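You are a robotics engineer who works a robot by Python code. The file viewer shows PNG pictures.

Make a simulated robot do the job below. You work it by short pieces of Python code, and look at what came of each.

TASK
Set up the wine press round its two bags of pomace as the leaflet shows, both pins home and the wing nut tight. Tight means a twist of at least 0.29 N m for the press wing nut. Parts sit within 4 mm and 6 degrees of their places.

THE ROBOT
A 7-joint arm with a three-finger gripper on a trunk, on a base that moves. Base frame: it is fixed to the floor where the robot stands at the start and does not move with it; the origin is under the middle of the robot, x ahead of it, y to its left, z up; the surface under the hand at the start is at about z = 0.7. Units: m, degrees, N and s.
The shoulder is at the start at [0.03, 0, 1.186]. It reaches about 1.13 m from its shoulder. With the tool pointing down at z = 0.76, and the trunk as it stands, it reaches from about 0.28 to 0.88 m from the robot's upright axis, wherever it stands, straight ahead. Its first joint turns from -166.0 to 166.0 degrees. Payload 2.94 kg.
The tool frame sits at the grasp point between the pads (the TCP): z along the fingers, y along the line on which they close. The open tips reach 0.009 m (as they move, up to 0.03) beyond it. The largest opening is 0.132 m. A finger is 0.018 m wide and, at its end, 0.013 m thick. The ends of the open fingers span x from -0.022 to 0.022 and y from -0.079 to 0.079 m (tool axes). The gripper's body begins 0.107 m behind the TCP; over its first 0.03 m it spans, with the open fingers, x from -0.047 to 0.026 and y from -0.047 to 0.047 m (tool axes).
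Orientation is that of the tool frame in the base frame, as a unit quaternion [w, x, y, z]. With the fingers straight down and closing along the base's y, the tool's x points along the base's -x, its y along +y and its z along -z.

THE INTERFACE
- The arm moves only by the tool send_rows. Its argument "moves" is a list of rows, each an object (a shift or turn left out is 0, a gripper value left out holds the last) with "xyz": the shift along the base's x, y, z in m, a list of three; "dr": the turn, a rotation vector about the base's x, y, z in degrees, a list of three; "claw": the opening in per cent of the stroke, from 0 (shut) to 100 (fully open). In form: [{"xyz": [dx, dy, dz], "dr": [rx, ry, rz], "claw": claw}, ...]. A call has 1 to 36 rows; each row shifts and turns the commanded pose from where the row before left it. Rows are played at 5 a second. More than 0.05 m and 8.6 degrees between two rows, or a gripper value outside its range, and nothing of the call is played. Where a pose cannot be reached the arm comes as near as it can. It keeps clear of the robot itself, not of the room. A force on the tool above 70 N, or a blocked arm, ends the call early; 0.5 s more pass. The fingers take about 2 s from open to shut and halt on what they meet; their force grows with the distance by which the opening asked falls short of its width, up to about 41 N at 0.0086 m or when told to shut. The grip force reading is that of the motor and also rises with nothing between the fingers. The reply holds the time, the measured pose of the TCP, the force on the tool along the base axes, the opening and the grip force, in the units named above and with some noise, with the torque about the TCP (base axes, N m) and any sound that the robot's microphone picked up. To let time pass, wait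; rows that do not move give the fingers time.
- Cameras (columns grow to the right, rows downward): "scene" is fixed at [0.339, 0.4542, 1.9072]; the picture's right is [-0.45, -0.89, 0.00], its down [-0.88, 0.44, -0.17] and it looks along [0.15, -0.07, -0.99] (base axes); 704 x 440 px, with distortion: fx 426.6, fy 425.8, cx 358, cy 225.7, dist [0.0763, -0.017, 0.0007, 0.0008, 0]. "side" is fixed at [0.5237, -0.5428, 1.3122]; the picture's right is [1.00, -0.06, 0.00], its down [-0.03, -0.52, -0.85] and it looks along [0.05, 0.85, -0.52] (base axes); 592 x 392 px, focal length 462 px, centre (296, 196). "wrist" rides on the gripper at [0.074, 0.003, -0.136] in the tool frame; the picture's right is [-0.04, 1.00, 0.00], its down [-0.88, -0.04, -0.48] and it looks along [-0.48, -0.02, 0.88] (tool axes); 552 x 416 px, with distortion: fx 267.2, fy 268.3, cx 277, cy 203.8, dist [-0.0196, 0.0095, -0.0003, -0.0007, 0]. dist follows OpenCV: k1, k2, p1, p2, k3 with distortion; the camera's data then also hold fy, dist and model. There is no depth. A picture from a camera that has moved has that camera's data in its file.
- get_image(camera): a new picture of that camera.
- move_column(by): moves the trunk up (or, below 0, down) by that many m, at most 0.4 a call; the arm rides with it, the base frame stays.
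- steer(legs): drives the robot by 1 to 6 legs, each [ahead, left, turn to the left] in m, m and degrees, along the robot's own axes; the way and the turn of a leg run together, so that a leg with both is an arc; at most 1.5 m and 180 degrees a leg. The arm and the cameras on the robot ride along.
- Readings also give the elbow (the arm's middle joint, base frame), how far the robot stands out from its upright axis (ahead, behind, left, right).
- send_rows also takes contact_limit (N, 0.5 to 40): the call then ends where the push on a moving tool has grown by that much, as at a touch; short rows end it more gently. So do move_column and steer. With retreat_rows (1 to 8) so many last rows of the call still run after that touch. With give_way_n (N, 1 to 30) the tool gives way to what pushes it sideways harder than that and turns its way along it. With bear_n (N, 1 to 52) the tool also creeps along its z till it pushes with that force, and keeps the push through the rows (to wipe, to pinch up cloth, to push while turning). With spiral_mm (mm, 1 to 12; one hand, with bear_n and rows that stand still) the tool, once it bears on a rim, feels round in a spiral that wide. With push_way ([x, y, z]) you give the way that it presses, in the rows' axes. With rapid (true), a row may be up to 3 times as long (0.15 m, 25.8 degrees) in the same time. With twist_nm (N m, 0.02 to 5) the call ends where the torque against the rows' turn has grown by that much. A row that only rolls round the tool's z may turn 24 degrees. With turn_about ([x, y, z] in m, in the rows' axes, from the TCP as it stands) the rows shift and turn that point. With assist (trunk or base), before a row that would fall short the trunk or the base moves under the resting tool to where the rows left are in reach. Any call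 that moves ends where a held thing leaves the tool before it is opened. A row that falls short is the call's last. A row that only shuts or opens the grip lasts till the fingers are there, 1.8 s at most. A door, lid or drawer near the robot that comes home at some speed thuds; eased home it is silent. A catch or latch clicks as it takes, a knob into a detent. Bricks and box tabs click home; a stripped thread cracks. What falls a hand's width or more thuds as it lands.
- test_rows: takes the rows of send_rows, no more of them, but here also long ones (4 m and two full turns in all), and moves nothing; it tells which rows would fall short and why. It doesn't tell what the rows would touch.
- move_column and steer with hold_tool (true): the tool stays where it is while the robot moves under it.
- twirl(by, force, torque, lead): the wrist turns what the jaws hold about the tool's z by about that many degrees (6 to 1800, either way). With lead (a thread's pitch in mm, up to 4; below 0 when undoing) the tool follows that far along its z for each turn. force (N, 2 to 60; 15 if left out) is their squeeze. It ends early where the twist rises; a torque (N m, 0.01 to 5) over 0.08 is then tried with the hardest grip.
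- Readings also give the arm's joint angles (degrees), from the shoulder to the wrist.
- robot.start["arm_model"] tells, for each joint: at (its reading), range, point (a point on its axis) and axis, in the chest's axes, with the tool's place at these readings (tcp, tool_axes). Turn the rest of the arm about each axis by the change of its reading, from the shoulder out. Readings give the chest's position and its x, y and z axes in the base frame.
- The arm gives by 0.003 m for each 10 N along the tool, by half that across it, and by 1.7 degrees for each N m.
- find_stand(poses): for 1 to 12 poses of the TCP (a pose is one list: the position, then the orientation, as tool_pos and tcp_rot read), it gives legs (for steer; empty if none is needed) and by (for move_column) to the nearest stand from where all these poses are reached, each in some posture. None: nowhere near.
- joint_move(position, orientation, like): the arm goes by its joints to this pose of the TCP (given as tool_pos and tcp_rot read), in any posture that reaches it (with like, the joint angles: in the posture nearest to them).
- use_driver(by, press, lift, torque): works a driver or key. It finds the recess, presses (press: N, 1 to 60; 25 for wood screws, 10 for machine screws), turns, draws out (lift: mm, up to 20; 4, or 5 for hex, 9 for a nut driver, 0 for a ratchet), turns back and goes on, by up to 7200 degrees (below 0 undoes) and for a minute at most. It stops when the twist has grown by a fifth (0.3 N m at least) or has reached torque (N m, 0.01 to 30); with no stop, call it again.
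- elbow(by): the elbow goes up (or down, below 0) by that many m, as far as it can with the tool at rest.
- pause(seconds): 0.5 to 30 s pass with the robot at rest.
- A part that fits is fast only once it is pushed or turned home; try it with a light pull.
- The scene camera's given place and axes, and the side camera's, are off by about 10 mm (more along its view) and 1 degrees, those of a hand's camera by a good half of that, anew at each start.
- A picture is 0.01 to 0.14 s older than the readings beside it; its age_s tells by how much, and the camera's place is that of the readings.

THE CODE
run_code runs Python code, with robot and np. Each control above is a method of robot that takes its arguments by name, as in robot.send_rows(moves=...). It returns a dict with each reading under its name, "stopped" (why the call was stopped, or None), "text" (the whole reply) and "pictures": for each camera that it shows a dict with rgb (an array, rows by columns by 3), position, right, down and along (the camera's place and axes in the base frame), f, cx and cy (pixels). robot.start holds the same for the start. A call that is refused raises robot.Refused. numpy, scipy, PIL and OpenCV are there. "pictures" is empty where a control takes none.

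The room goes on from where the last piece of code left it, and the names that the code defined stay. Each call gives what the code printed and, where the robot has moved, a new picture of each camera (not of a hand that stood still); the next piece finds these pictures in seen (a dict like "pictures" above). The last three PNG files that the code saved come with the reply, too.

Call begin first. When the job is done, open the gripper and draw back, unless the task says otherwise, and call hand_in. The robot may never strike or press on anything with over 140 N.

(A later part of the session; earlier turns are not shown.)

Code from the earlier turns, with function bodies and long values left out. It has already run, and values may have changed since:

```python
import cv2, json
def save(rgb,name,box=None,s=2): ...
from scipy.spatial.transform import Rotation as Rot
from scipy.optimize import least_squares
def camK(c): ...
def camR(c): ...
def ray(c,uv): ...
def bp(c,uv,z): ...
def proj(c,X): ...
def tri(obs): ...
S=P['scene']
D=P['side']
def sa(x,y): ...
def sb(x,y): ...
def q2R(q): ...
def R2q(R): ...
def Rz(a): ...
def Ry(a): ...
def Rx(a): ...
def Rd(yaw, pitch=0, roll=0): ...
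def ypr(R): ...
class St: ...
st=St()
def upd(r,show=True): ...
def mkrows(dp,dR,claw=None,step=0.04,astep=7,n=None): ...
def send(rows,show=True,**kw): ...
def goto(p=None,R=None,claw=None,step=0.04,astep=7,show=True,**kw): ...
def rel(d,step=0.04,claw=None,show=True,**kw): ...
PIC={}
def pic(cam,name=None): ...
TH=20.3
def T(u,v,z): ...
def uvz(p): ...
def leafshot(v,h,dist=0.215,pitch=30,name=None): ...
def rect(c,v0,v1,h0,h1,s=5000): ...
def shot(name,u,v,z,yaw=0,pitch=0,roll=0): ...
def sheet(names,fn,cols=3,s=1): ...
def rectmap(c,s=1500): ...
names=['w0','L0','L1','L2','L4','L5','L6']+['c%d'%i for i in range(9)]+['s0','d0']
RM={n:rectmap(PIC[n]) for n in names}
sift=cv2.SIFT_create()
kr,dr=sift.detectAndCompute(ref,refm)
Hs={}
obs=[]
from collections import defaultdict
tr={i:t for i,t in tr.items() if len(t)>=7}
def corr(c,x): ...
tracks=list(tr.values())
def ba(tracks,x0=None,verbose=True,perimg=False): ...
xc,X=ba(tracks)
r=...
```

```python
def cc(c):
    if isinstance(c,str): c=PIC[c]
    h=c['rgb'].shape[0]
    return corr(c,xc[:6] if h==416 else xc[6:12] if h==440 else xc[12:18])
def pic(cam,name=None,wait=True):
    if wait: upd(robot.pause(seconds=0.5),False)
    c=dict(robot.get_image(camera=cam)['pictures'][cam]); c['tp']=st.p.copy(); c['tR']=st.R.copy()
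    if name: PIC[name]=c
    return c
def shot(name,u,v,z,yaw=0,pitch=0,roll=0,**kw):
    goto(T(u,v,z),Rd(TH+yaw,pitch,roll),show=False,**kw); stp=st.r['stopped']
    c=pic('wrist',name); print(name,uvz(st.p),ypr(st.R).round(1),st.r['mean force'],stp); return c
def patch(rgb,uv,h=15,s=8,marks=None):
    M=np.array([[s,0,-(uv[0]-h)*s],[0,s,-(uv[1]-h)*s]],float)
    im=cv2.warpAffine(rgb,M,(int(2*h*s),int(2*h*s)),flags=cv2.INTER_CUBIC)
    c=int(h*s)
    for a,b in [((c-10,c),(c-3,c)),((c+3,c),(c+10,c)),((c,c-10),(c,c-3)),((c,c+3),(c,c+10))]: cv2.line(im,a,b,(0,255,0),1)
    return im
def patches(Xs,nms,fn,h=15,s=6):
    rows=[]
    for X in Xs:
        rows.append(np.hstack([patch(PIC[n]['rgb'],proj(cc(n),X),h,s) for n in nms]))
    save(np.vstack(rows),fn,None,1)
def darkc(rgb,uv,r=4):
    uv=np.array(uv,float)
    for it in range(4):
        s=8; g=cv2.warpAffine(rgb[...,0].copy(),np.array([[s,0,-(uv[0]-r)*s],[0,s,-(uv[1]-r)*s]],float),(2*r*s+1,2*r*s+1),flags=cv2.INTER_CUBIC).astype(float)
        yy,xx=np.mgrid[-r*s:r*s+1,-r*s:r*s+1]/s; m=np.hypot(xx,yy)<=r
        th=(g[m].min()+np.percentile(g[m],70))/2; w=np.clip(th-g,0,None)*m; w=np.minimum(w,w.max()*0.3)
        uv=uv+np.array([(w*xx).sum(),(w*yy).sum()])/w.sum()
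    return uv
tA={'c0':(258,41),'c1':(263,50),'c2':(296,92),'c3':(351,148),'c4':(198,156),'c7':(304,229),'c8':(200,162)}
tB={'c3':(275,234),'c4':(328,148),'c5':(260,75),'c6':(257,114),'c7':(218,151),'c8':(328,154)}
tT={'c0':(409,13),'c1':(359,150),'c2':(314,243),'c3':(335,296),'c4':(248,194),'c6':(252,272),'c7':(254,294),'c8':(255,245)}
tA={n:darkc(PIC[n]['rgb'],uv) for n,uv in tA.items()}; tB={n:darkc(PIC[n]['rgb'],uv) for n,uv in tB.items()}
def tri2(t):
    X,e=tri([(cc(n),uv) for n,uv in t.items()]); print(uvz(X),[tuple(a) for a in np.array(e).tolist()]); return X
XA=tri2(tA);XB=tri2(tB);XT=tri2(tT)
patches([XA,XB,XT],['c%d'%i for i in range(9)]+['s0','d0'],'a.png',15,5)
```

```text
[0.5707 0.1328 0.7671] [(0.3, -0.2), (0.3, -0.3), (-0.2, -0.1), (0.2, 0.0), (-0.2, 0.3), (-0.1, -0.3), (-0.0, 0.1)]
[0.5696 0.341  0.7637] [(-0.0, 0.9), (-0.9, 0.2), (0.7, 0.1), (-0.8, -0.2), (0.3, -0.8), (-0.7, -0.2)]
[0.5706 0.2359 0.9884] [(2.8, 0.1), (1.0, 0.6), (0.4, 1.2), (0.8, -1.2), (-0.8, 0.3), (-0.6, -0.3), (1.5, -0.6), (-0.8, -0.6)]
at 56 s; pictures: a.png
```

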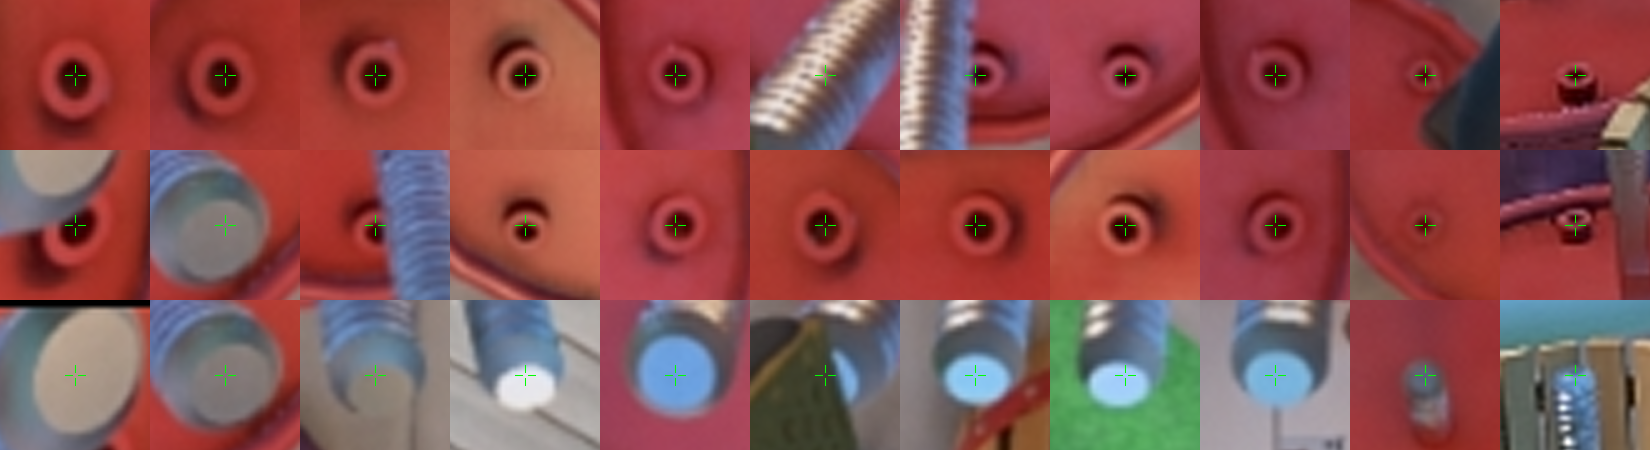

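```python
off={'c0':(2.4,-.8),'c1':(2.6,1.2),'c2':(1.2,3),'c3':(.2,2.4),'c4':(0,-.8),'c6':(.4,.8),'c7':(-1,2),'c8':(1,.6)}
tT={n:proj(cc(n),XT)+o for n,o in off.items()}
PIC['s00']=dict(S); PIC['d00']=dict(D)
tA['s00']=darkc(S['rgb'],sa(761,605),2); tB['s00']=darkc(S['rgb'],sa(601,775),2); tT['s00']=np.array(sa(677,660))-0.33
tA['d0']=proj(cc('d0'),XA)+(0.2,0); tB['d0']=proj(cc('d0'),XB)+(-0.3,-1.5)
good=['c%d'%i for i in range(9)]+['s0','d0','w0']
tr2=[{n:u for n,u in t.items() if n in good} for t in tracks]; tr2=[t for t in tr2 if len(t)>=5]
xc,X=ba(tr2+[tA,tB,tT]*15,xc)
XA=tri2(tA);XB=tri2(tB);XT=tri2(tT)
```

```text
c0 174 [ 0.0643 -0.0526] 0.22268093141087494
c1 139 [ 0.2222 -0.1368] 0.37118960155878666
c2 112 [0.0412 0.1178] 0.3477091626649777
c3 136 [-0.0104 -0.1242] 0.4266347457183018
c4 135 [-0.0268 -0.0738] 0.31717592601049005
c5 129 [0.3758 0.2276] 0.3642165251877266
c6 58 [-0.9664 -0.0184] 0.7161594233038443
c7 105 [ 0.0151 -0.1639] 0.32834787887689243
c8 157 [0.1409 0.3   ] 0.3284488415144084
d0 90 [0.0026 0.0127] 0.264204223206539
s0 32 [-0.0558 -0.0321] 0.2231046216370748
s00 45 [0.028  0.0159] 0.059992728849965815
w0 81 [-0.6324 -0.1601] 0.4832978365730349
[[-0.7912  0.0417  0.7512]
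 [ 0.2763  0.4793 -0.1947]
 [-0.4684  0.6801  0.2656]] [[ -0.8775  -1.188   -1.652 ]
 [ -0.5198 -10.0949  -6.1125]
 [ -7.3112  -9.989   -5.4418]]
[0.5703 0.1328 0.7711] [(-0.1, -0.2), (0.1, -0.3), (-0.3, -0.0), (0.3, -0.1), (-0.1, -0.1), (-0.0, -0.4), (0.2, 0.2), (0.1, 0.1), (-0.0, -0.2)]
[0.57   0.3413 0.7688] [(0.1, 1.1), (-0.7, 0.0), (0.8, 0.4), (-0.7, -0.1), (0.3, -0.6), (-0.4, 0.1), (0.1, -0.0), (0.0, 0.3)]
[0.57   0.2369 0.995 ] [(-0.0, -0.7), (-0.7, 0.2), (-0.2, -0.5), (0.2, 0.1), (0.7, 0.4), (-1.2, 0.3), (-0.1, -0.4), (-0.0, 0.6), (-0.1, -0.0)]
at 56 s; pictures: none, as the robot has not moved
```

```python
shot('r0',0.52,0.02,1.05,0,0)
shot('r1',0.46,-0.10,1.0,0,-5)
shot('r2',0.58,-0.10,0.98,0,-10)
shot('r3',0.56,-0.04,0.98,-60,0)
shot('r4',0.70,-0.16,0.98,0,-10)
shot('r5',0.60,-0.16,0.98,60,0)
sheet(['r%d'%i for i in range(6)],'a.png',3,1.1)
```

```text
r0 [0.5199 0.02   1.0489] [20.1 -0.1  0. ] [-0.21, -0.04, 0.16] None
r1 [ 0.4607 -0.1013  0.9997] [20.2 -5.2  0. ] [-0.12, -0.15, 0.34] None
r2 [ 0.5824 -0.0977  0.9808] [20.3 -9.7 -0.2] [-0.11, -0.13, 0.0] None
r3 [ 0.5587 -0.0417  0.9832] [-39.4  -0.2   0.2] [0.34, 0.06, -0.12] None
r4 [ 0.6985 -0.1578  0.9768] [20.1 -9.9  0.1] [-0.3, -0.34, 0.19] None
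r5 [ 0.601  -0.1588  0.98  ] [80.2 -0.3 -0.2] [-0.22, 0.32, -0.07] None
at 74 s; pictures: scene, wrist, side, a.png
```

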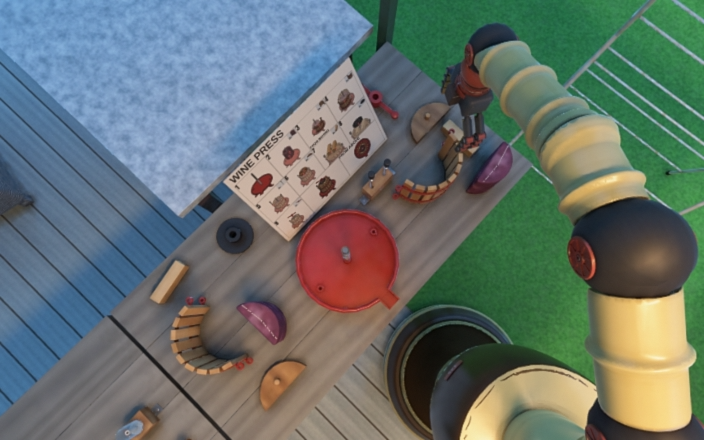

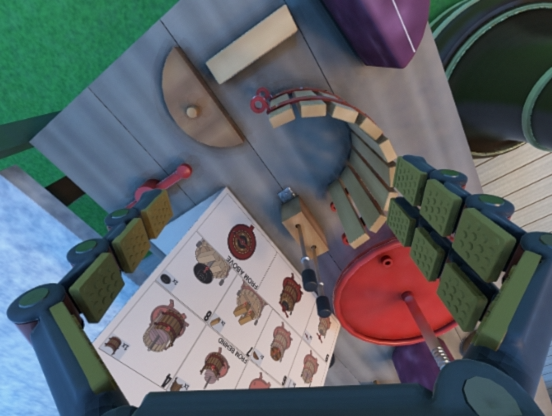

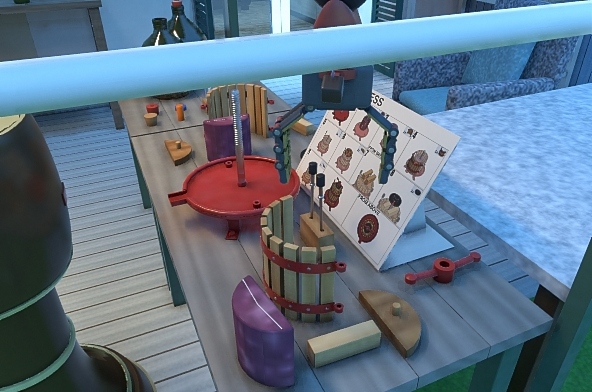

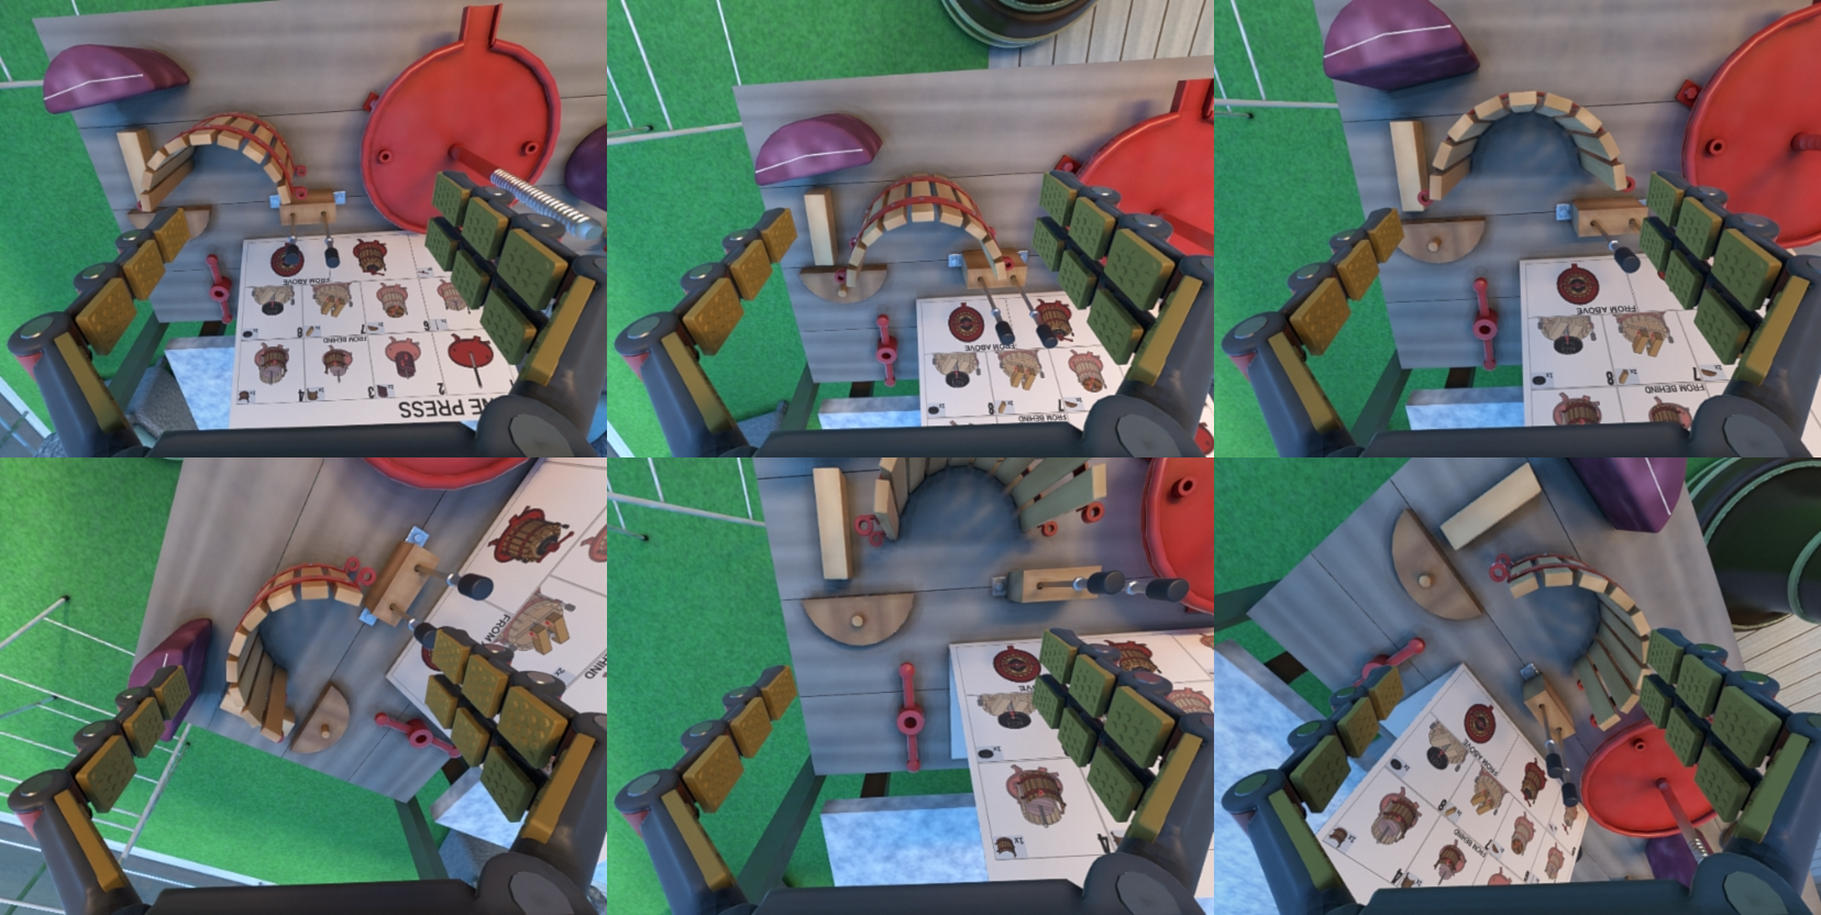

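```python
goto([0.58,0.02,0.97],Rd(87))
ims=[];imw=[]
for cl in [100,75,50,30,15,0]:
    send([{'claw':cl}]*2,show=False); c=pic('side','f%d'%cl); w=pic('wrist','fw%d'%cl,wait=False)
    print(cl,st.r['width'],st.r['gripper_force'],st.p)
    im=patch(c['rgb'],proj(cc(c),st.p+np.array([0,0,0.03])),85,3.5)
    for d in [0,-0.01,-0.02,-0.03,0.02,0.04]:
        q=(proj(cc(c),st.p+np.array([0,0,d]))-proj(cc(c),st.p+np.array([0,0,0.03]))+85)*3.5
        cv2.circle(im,(int(q[0]),int(q[1])),2,(255,255,0) if d else (255,0,0),-1)
    ims.append(im)
save(np.vstack([np.hstack(ims[:3]),np.hstack(ims[3:])]),'a.png',None,1)
sheet(['fw%d'%c for c in [100,75,50,30,15,0]],'b.png')
```

```text
t 74.7 p [0.5804 0.0187 0.9721] ypr [87.2  0.2  0. ] F [0.2, 0.3, 0.2] M [0.05, 0.01, 0.01] w 0.1319 g 0.2 stop None 
100 0.1319 0.1 [0.5807 0.0187 0.9721]
75 0.0987 0.1 [0.5804 0.0187 0.9719]
50 0.0661 0.1 [0.5799 0.0183 0.9725]
30 0.04 0.0 [0.5799 0.0191 0.9737]
15 0.0199 0.0 [0.5803 0.0186 0.9734]
0 0.0001 33.7 [0.5801 0.0186 0.9732]
at 84 s; pictures: scene, wrist, side, a.png, b.png
```

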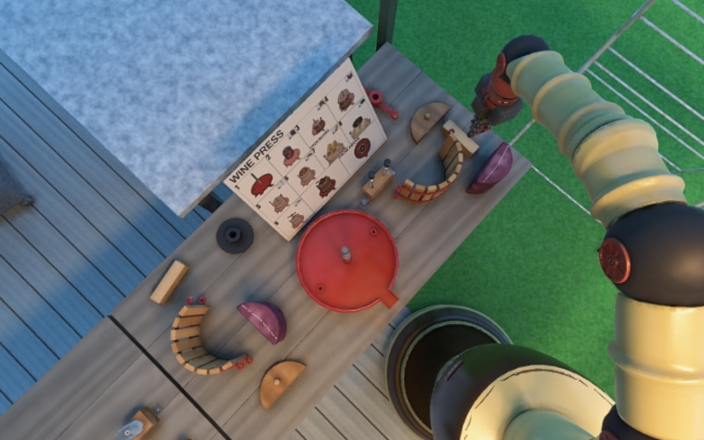

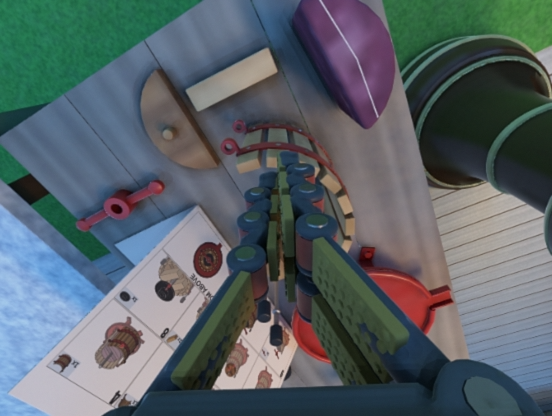

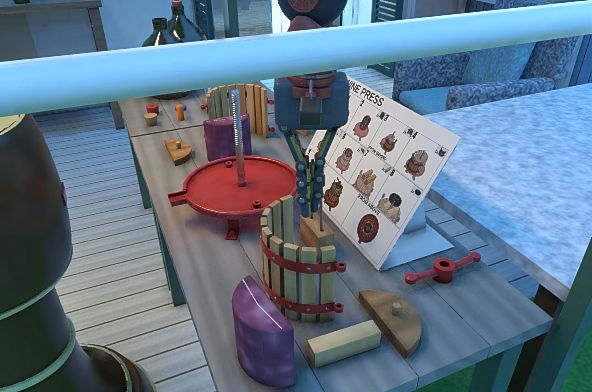

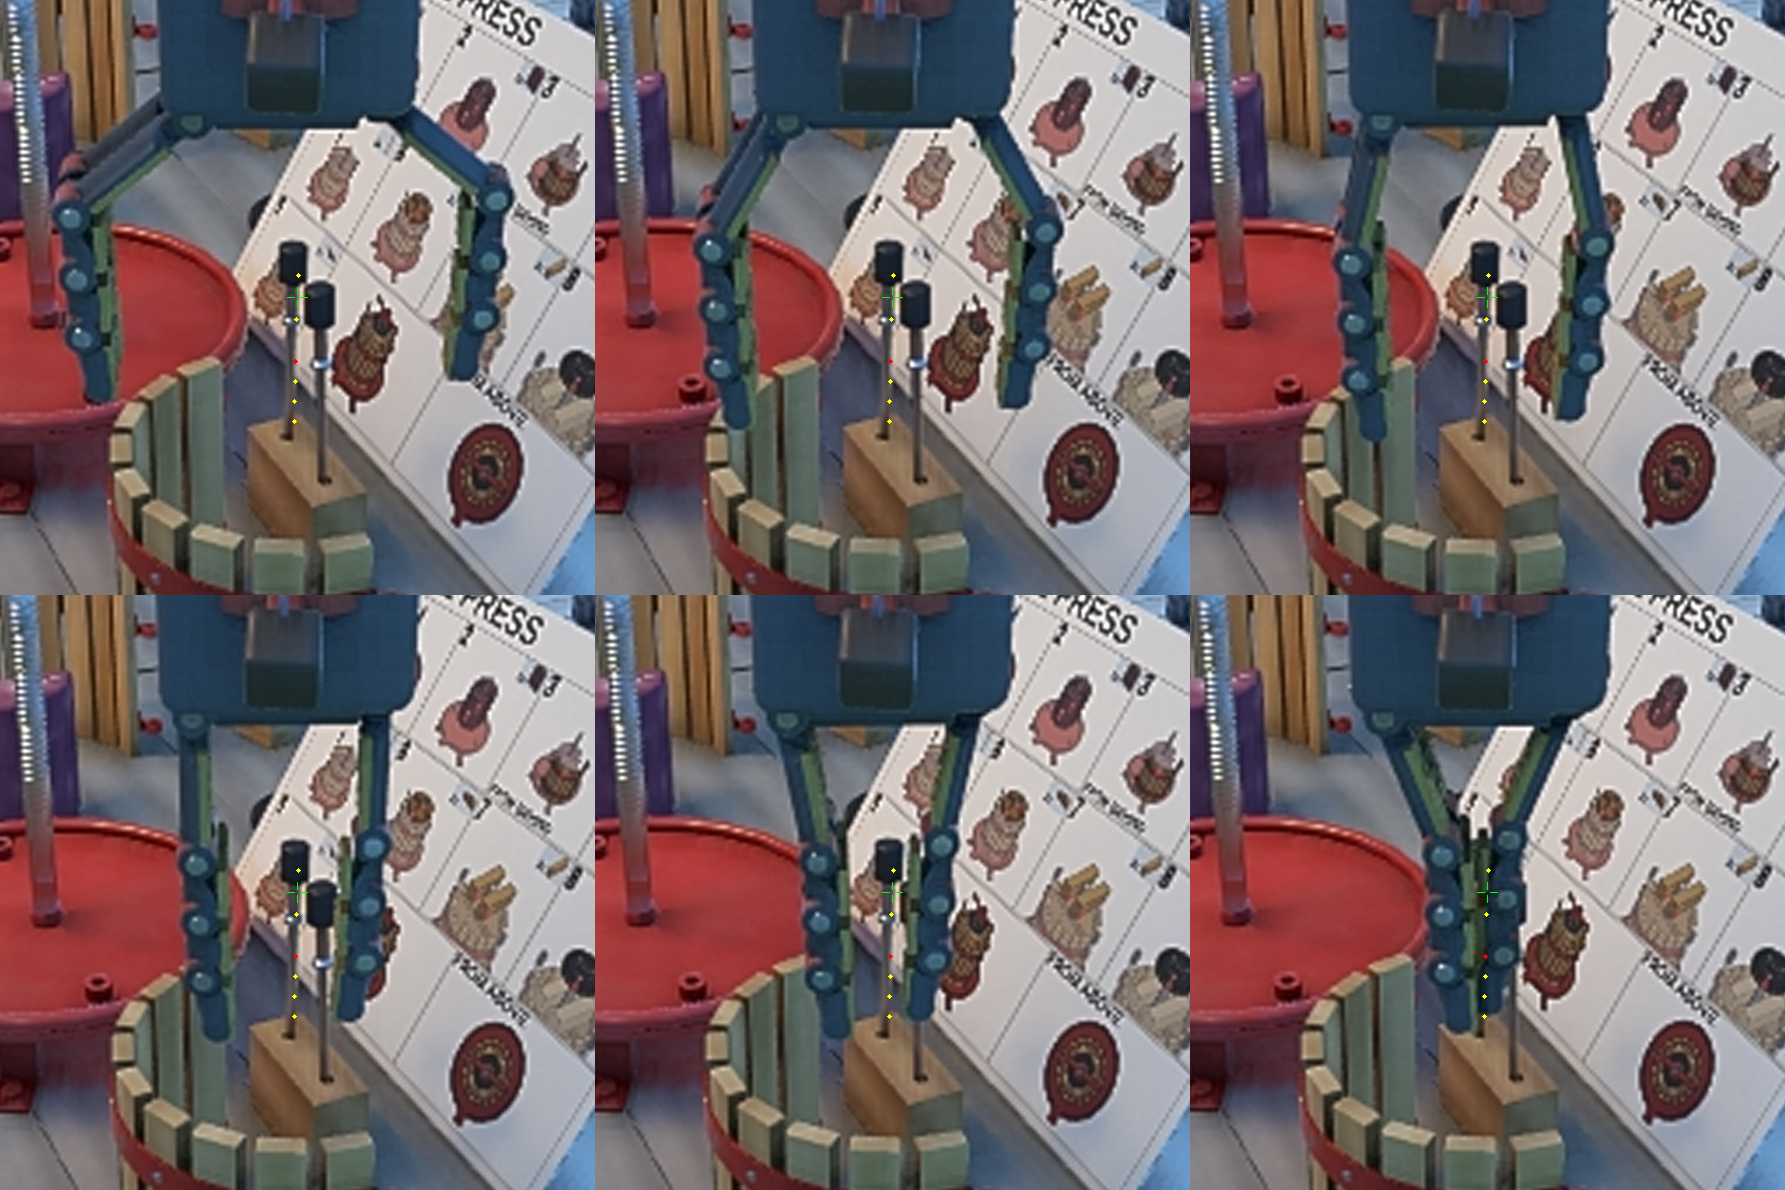

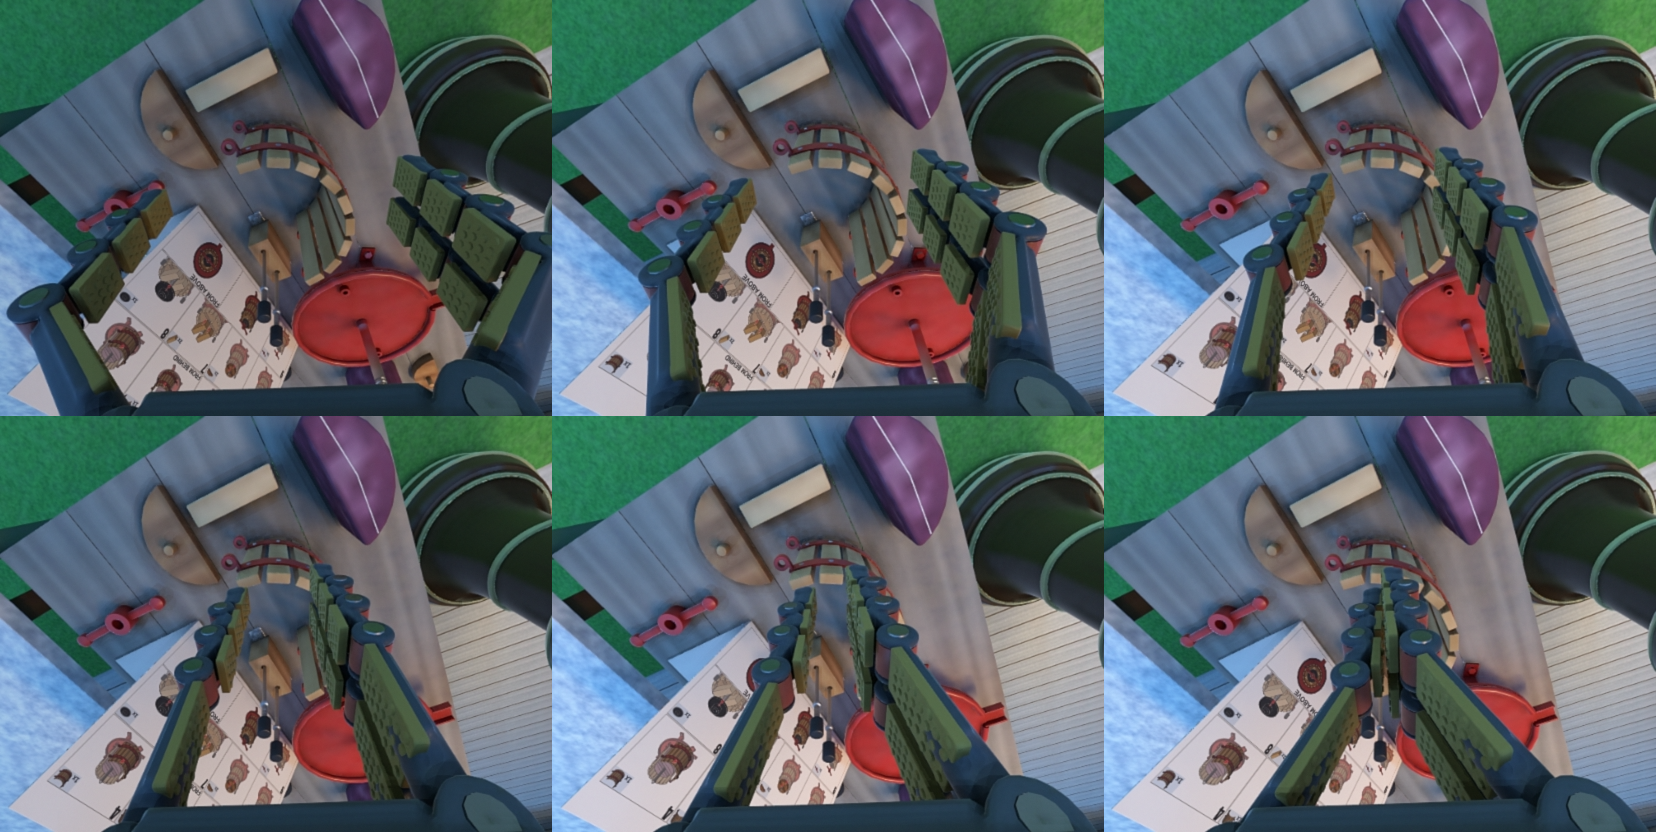

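```python
goto([0.58,0.02,1.07],Rd(60),claw=100,show=False)
goto(T(0.6,0.42,1.07),Rd(TH,0),show=False)
shot('l0',0.60,0.45,1.02,0,0)
shot('l1',0.52,0.60,0.98,0,-5)
shot('l2',0.68,0.62,0.98,0,-10)
shot('l3',0.64,0.52,0.98,70,0)
shot('l4',0.64,0.70,0.98,-60,0)
shot('l5',0.76,0.52,0.98,10,0)
sheet(['l%d'%i for i in range(6)],'a.png',3,1.1)
```

```text
l0 [0.5984 0.45   1.0191] [20.4  0.2 -0.2] [0.2, -0.32, 0.08] None
l1 [0.5212 0.5985 0.9772] [20.2 -5.5  0. ] [0.19, -0.02, -0.01] None
l2 [0.6789 0.6227 0.9816] [20.2 -9.9  0. ] [-0.09, -0.41, 0.21] None
l3 [0.6429 0.5203 0.9805] [90.3  0.1 -0.1] [0.05, -0.11, -0.23] None
l4 [0.6389 0.6971 0.9797] [-39.4   0.2   0.2] [-0.03, -0.34, -0.38] None
l5 [0.7598 0.5208 0.9803] [30.1 -0.3 -0.2] [0.13, -0.04, 0.17] None
at 108 s; pictures: scene, wrist, side, a.png
```

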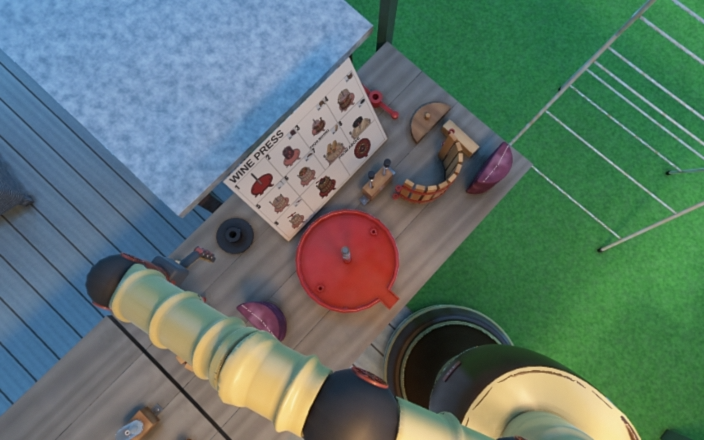

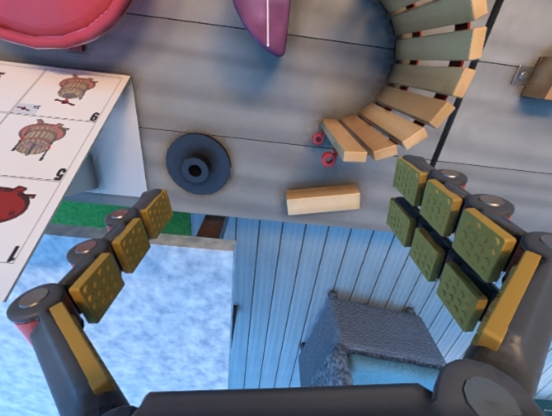

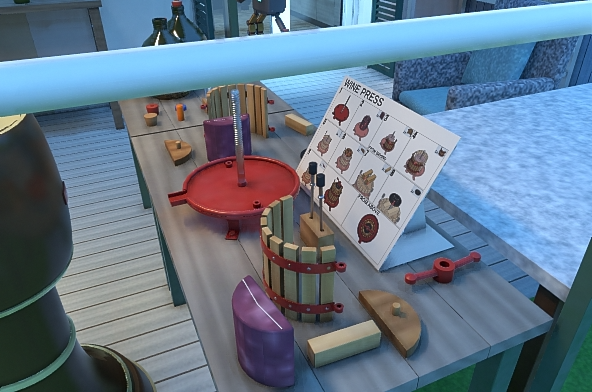

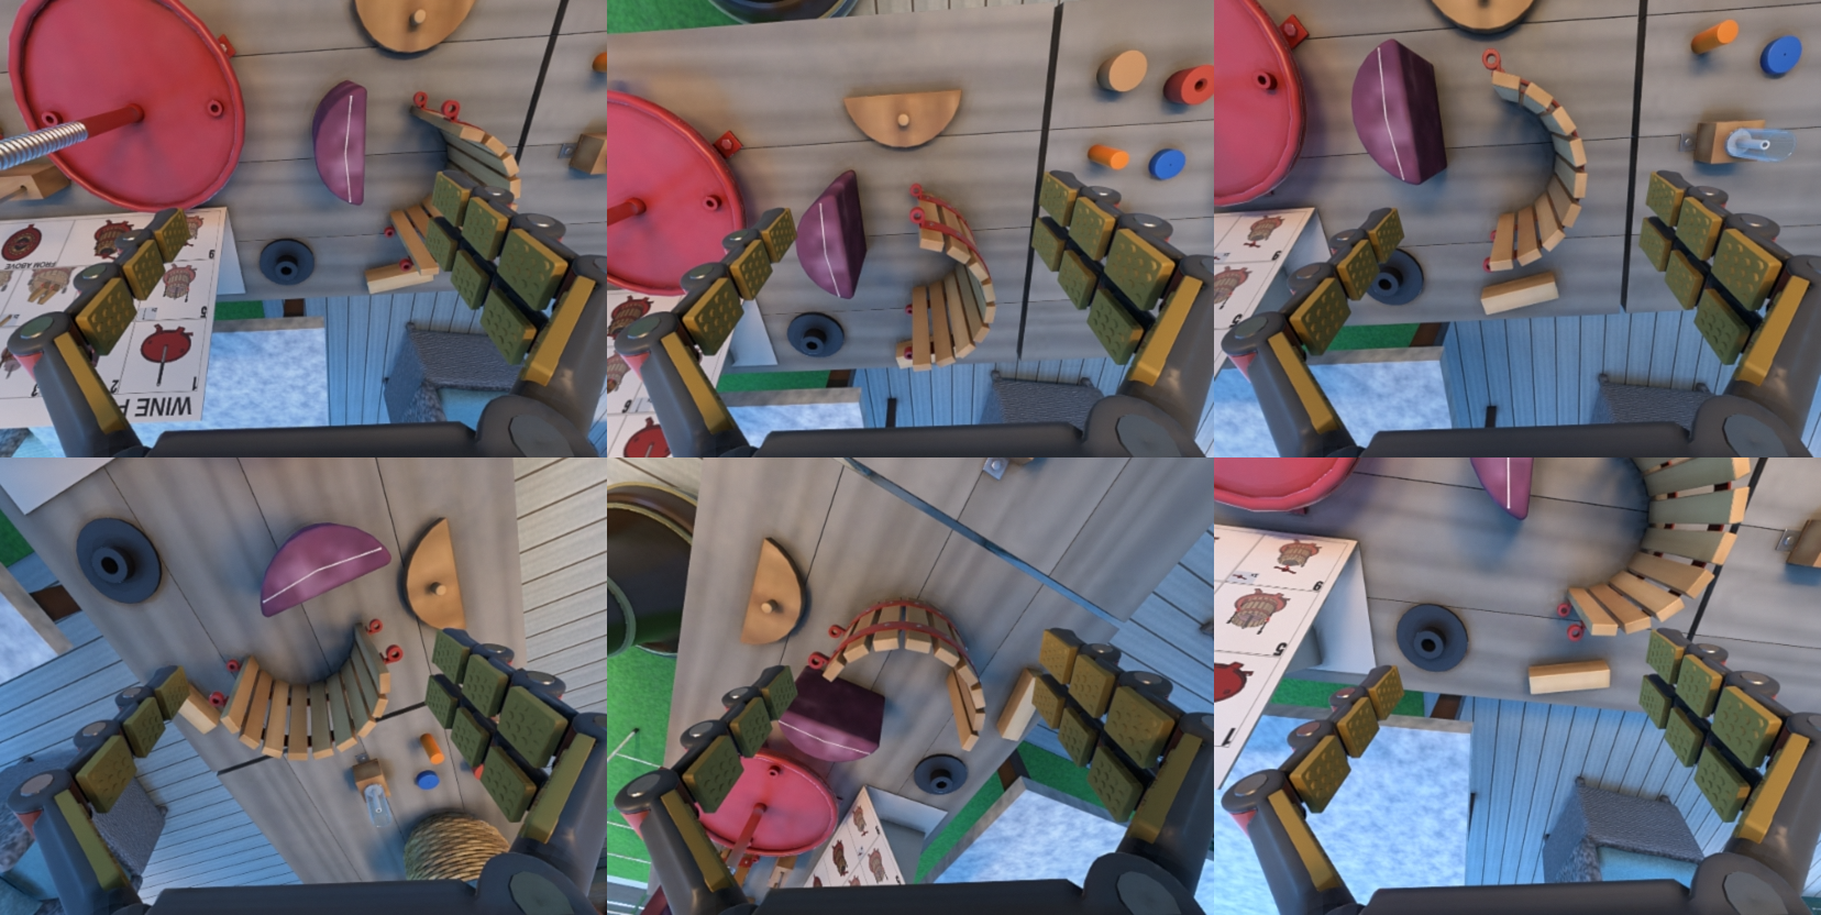

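```python
def sh(i,x,y): return ((x/1.1)%552,(y/1.1)%416)
def trk(d,dark=True,r=3.5):
    return {n:(darkc(PIC[n]['rgb'],sh(0,*uv),r) if dark else np.array(sh(0,*uv))) for n,uv in d.items()}
H1={'upR':{'r1':(841,277),'r3':(366,576),'r4':(864,525),'r5':(1498,570)},
    'loR':{'r1':(852,241)},
    'upL':{'r0':(299,192),'r1':(1009,263),'r4':(1093,512),'r3':(366,576)},
    'loL':{'r0':(299,171),'r4':(1049,528),'r3':(351,565)}}
del H1['upR']['r3']
G={}
for k in ['upR','upL','loL']:
    print(k,end=' '); G['h1'+k]=tri2(trk(H1[k],False))
G['h1loR']=tri2({'fw100':(239,127),'r1':sh(0,852,241),'d0':sb(626,742)})
H2={'upN':{'l0':(450,108),'l1':(917,215),'l2':(1492,59),'l3':(394,652),'l4':(817,661)},
    'loN':{'l0':(420,98),'l1':(916,190),'l3':(375,625),'l4':(835,631)},
    'upF':{'l0':(405,265),'l1':(909,353),'l2':(1488,263),'l3':(218,698),'l5':(1575,632)},
    'loF':{'l0':(388,232),'l1':(910,310),'l2':(1493,235),'l3':(232,664),'l5':(1563,609)}}
for k in H2:
    print(k,end=' '); G['h2'+k]=tri2(trk(H2[k],False))
patches([G['h1'+k] for k in ['upR','loR','upL','loL']],['r%d'%i for i in range(6)]+['fw100','c0','d0'],'a.png',14,7)
patches([G['h2'+k] for k in H2],['l%d'%i for i in range(6)]+['c4','c8','d0'],'b.png',14,7)
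```

```text
upR [ 0.5989 -0.1984  0.8345] [(-1.0, -1.1), (-1.6, 0.2), (0.5, 3.3)]
upL [0.5977 0.0106 0.825 ] [(1.4, 1.4), (-1.8, -0.1), (0.8, -0.6), (-1.5, -0.7)]
loL [0.5982 0.0086 0.7364] [(0.5, 0.7), (-0.4, 0.0), (-0.9, -0.1)]
[ 0.598  -0.1991  0.7447] [(0.9, -1.0), (0.5, 0.6), (0.4, -0.1)]
upN [0.5746 0.601  0.8311] [(-0.4, -0.7), (0.1, 0.2), (-1.5, 0.8), (-0.4, 1.4), (-0.7, -1.0)]
loN [0.5749 0.601  0.7406] [(-0.6, -0.5), (-0.1, 0.1), (-0.1, 0.8), (-0.0, -0.0)]
upF [0.7801 0.5801 0.823 ] [(0.1, -1.1), (-0.1, -0.1), (-0.0, 0.6), (-0.6, 1.4), (-0.9, -0.5)]
loF [0.7808 0.5791 0.7333] [(0.3, -0.6), (-1.2, -0.4), (0.7, 0.5), (0.2, 1.4), (-1.1, 0.0)]
at 108 s; pictures: a.png, b.png
```

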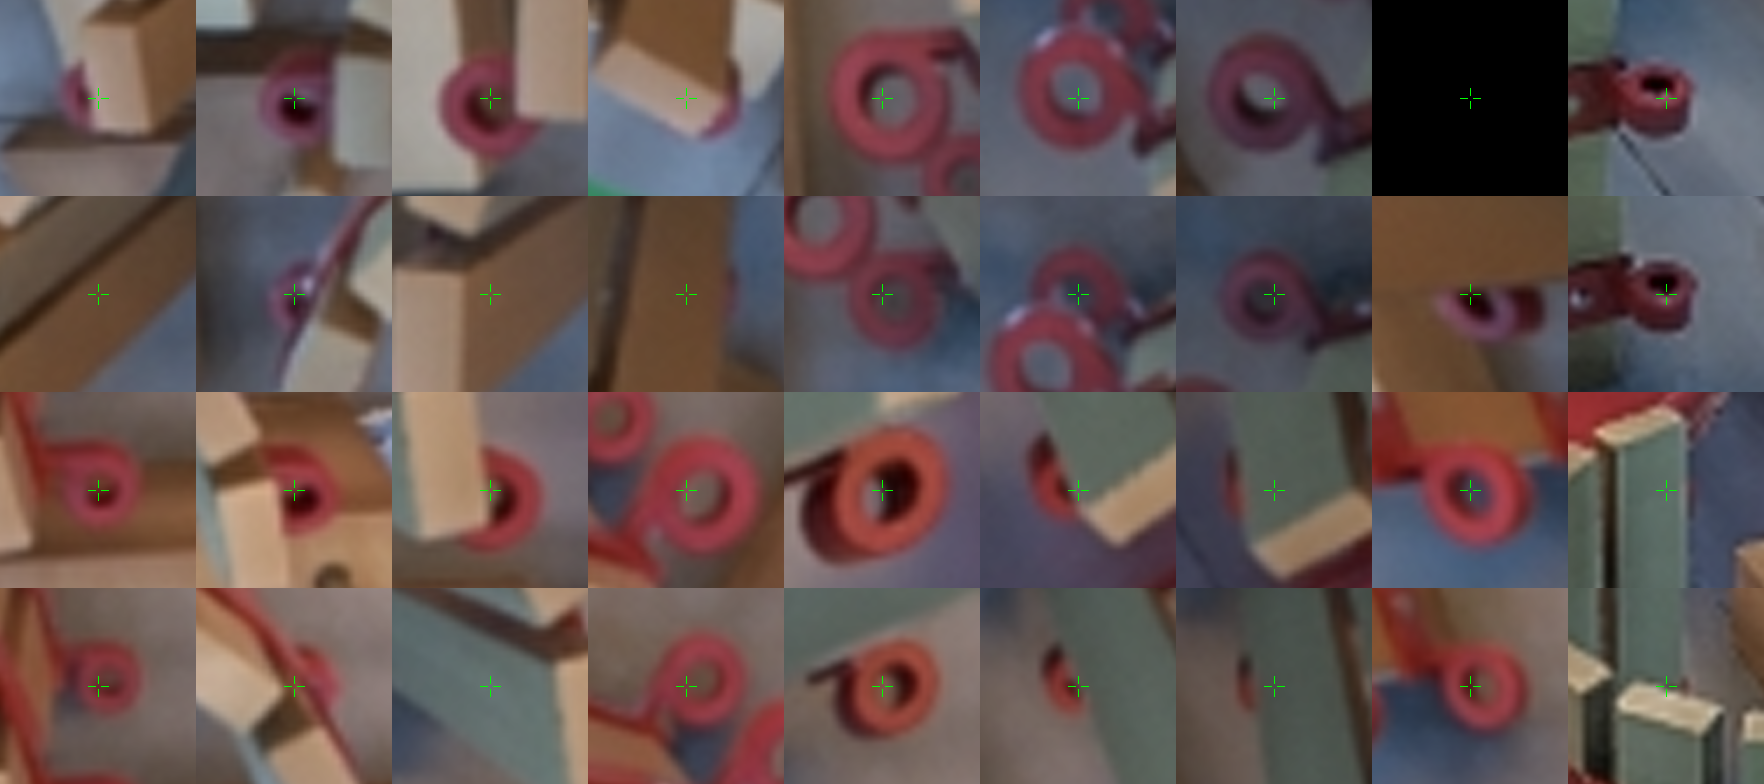

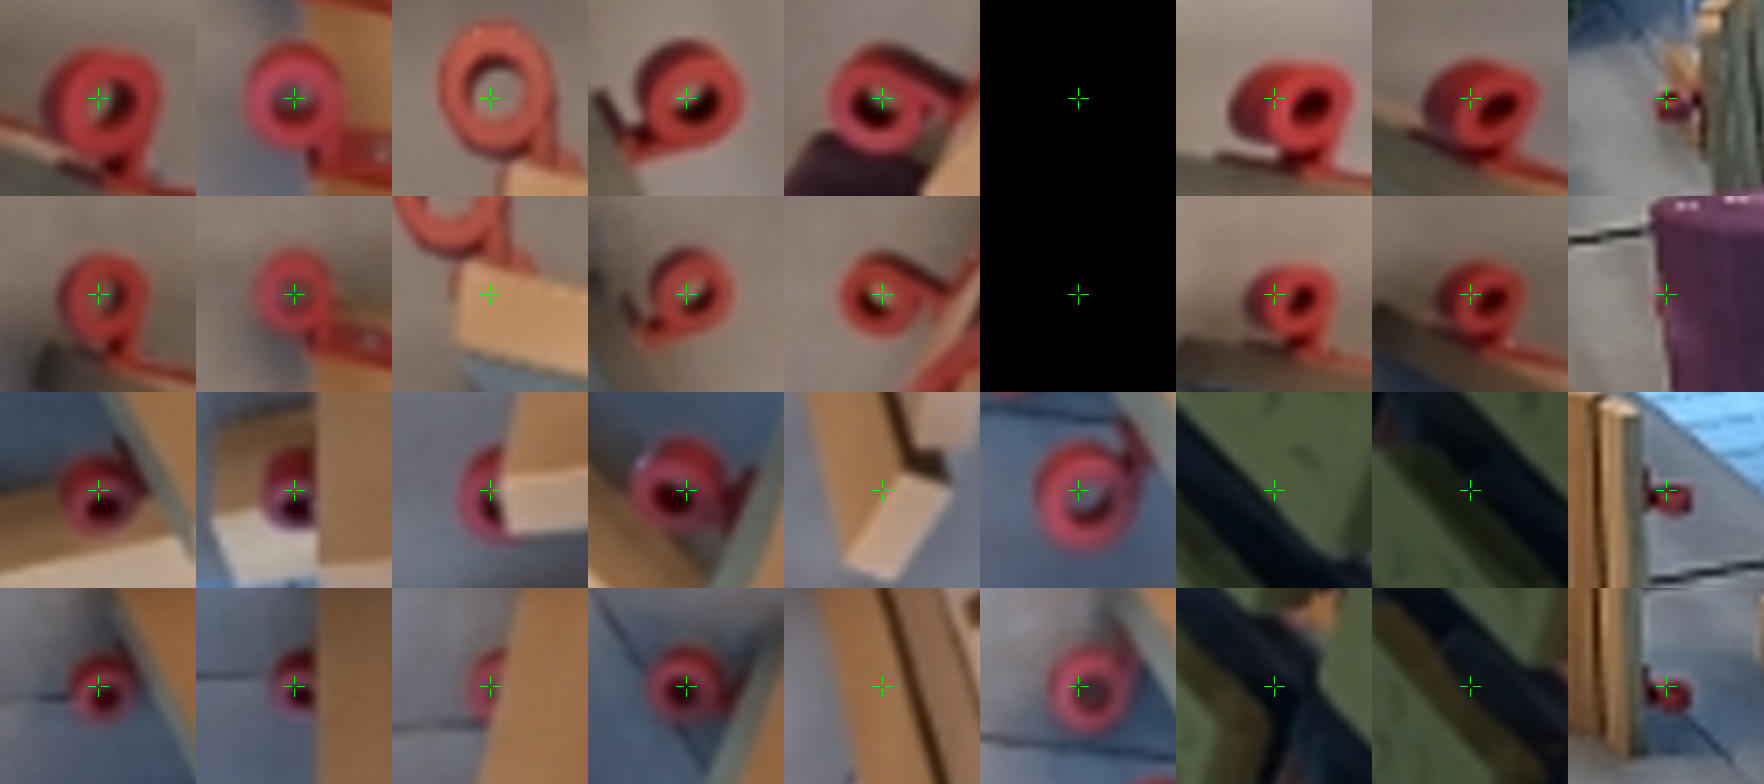

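```python
goto(T(0.43,0.44,0.98),Rd(TH),show=False)
goto(T(0.43,0.44,0.74),Rd(TH))
w=pic('wrist','t0')
r=send(mkrows([0,0,-0.05],np.eye(3),step=0.002),contact_limit=3); print(r['text'])
r=upd(robot.pause(seconds=0.5)); print(r['mean force'])
w=pic('wrist','t1')
rel([0,0,0.05])
```

```text
t 112.4 p [0.2495 0.5626 0.7387] ypr [20.   0.2 -0.2] F [0.3, -0.1, 0.3] M [-0.05, -0.01, 0.01] w 0.1322 g 0.1 stop None 
t 116.9 p [0.2501 0.5635 0.7083] ypr [19.8  0.2 -0.3] F [-0.7, 0.5, -0.2] M [-0.01, -0.01, 0.0] w 0.1322 g 0.1 stop stopped in row 18: the force on the tool changed by as much as was asked; the commanded pose now lies on the row's line, as far along as the tool got 
t: 116.9
tool_pos: [0.2501, 0.5635, 0.7083]
tcp_rot: [0.002, -0.172, 0.985, -0.002]
ft_force: [-0.7, 0.5, -0.2]
moment: [-0.01, -0.01, 0.0]
width: 0.1322
gripper_force: 0.1
joint angles: [-23.8, 30.0, 51.1, 90.1, 6.0, 8.5, 18.4]
elbow: [0.1888, 0.4753, 1.3762]
joints allow a turn about the tool's z of: [140.0, -200.0]
trunk travel left (down, up): [-0.255, 0.285]
robot x, y, heading: [-0.0858, 0.226, 20.4]
stands out: [0.486, 0.286, 0.342, 0.269]
chest position: [-0.0972, 0.2479, 1.1909]
chest axes: [[0.9372, 0.3486, 0.0054], [-0.3485, 0.9371, -0.0197], [-0.0119, 0.0166, 0.9998]]
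stopped in row 18: the force on the tool changed by as much as was asked; the commanded pose now lies on the row's line, as far along as the tool got
t 117.5 p [0.2499 0.5633 0.7084] ypr [19.8  0.2 -0.4] F [0.3, -0.4, -0.3] M [0.01, 0.01, -0.05] w 0.1322 g 0.0 stop None 
[-0.1, -0.27, -0.12]
t 118.8 p [0.2486 0.5623 0.757 ] ypr [19.8  0.2 -0.3] F [-0.5, -0.1, -0.4] M [-0.02, -0.02, -0.02] w 0.1322 g 0.2 stop None
at 119 s; pictures: scene, wrist, side
```

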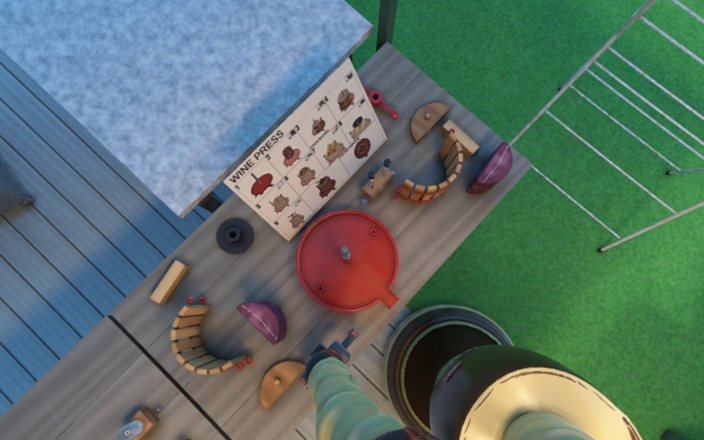

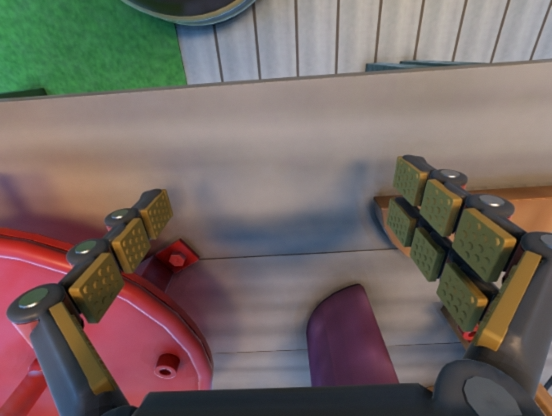

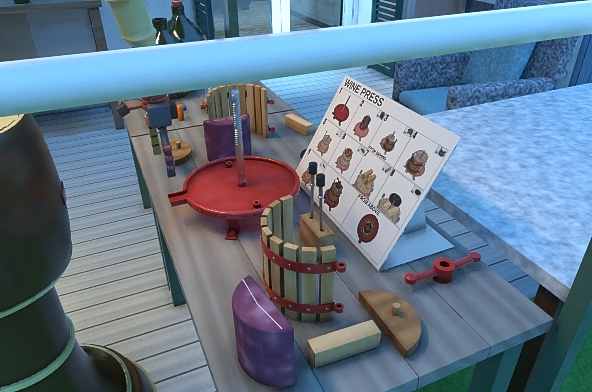

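```python
goto(T(0.45,0.44,0.95),Rd(TH),show=False)
tC1={n:np.array(sh(0,*uv))-0.5 for n,uv in {'r1':(814,382),'r2':(1400,367),'r3':(409,802),'r4':(817,774),'r5':(1246,611)}.items()}
C1=tri2(tC1)
tC2={n:np.array(sh(0,*uv))-0.5 for n,uv in {'r0':(34,18),'r1':(734,87)}.items()}; tC2['s00']=np.array(sa(1236,410))
C2=tri2(tC2)
patches([C1,C2],['r%d'%i for i in range(6)]+['fw100','s0','d0'],'a.png',14,7)
def zoom(c,box,s,draw=None,grid=True):
    c0=PIC[c] if isinstance(c,str) else c
    x0,y0,x1,y1=box
    im=cv2.warpAffine(c0['rgb'],np.array([[s,0,-x0*s],[0,s,-y0*s]],float),(int((x1-x0)*s),int((y1-y0)*s)),flags=cv2.INTER_CUBIC)
    if grid:
        g=10 if s>=5 else 20
        for x in range(int(np.ceil(x0/g))*g,int(x1),g):
            cv2.line(im,(int((x-x0)*s),0),(int((x-x0)*s),6),(255,255,0),1); cv2.putText(im,str(x),(int((x-x0)*s)-12,18),0,0.35,(255,255,0),1)
        for y in range(int(np.ceil(y0/g))*g,int(y1),g):
            cv2.line(im,(0,int((y-y0)*s)),(6,int((y-y0)*s)),(255,255,0),1); cv2.putText(im,str(y),(8,int((y-y0)*s)+4),0,0.35,(255,255,0),1)
    if draw is not None:
        k=cc(c0)
        for L in draw:
            L=np.array(L,float).reshape(-1,3)
            if ((L-k['position'])@k['along']<0.02).any(): continue
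            q=((proj(k,L)-[x0,y0])*s*16).astype(np.int32)
            if len(q)==1: cv2.circle(im,tuple(int(a) for a in q[0]),40,(0,255,0),1,cv2.LINE_AA,4)
            else: cv2.polylines(im,[q],False,(0,255,0),1,cv2.LINE_AA,4)
    return im
def zoomat(c,X,h,px=560,draw=None,grid=True):
    uv=np.round(proj(cc(c),X)); return zoom(c,(uv[0]-h,uv[1]-h,uv[0]+h,uv[1]+h),px/(2*h),draw,grid)
def tile(ims,fn,cols=3):
    H=max(i.shape[0] for i in ims);Wd=max(i.shape[1] for i in ims)
    ims=[np.pad(i,((0,H-i.shape[0]),(0,Wd-i.shape[1]),(0,0))) for i in ims]
    while len(ims)%cols: ims.append(ims[0]*0)
    save(np.vstack([np.hstack(ims[i:i+cols]) for i in range(0,len(ims),cols)]),fn,None,1)
tile([zoomat(n,T(0.615,0.51,0.78),80,600) for n in ['l0','l1','l2','l3','l4','c2']],'b.png')
```

```text
[ 0.9593 -0.3455  0.6938] [(-0.3, -0.6), (2.6, 0.6), (-3.6, -0.8), (-1.3, 1.7), (-1.0, 2.4)]
[ 0.3729 -0.3355  0.7069] [(-1.0, -0.8), (0.7, -2.2), (-0.8, -1.1)]
at 120 s; pictures: scene, wrist, side, a.png, b.png
```

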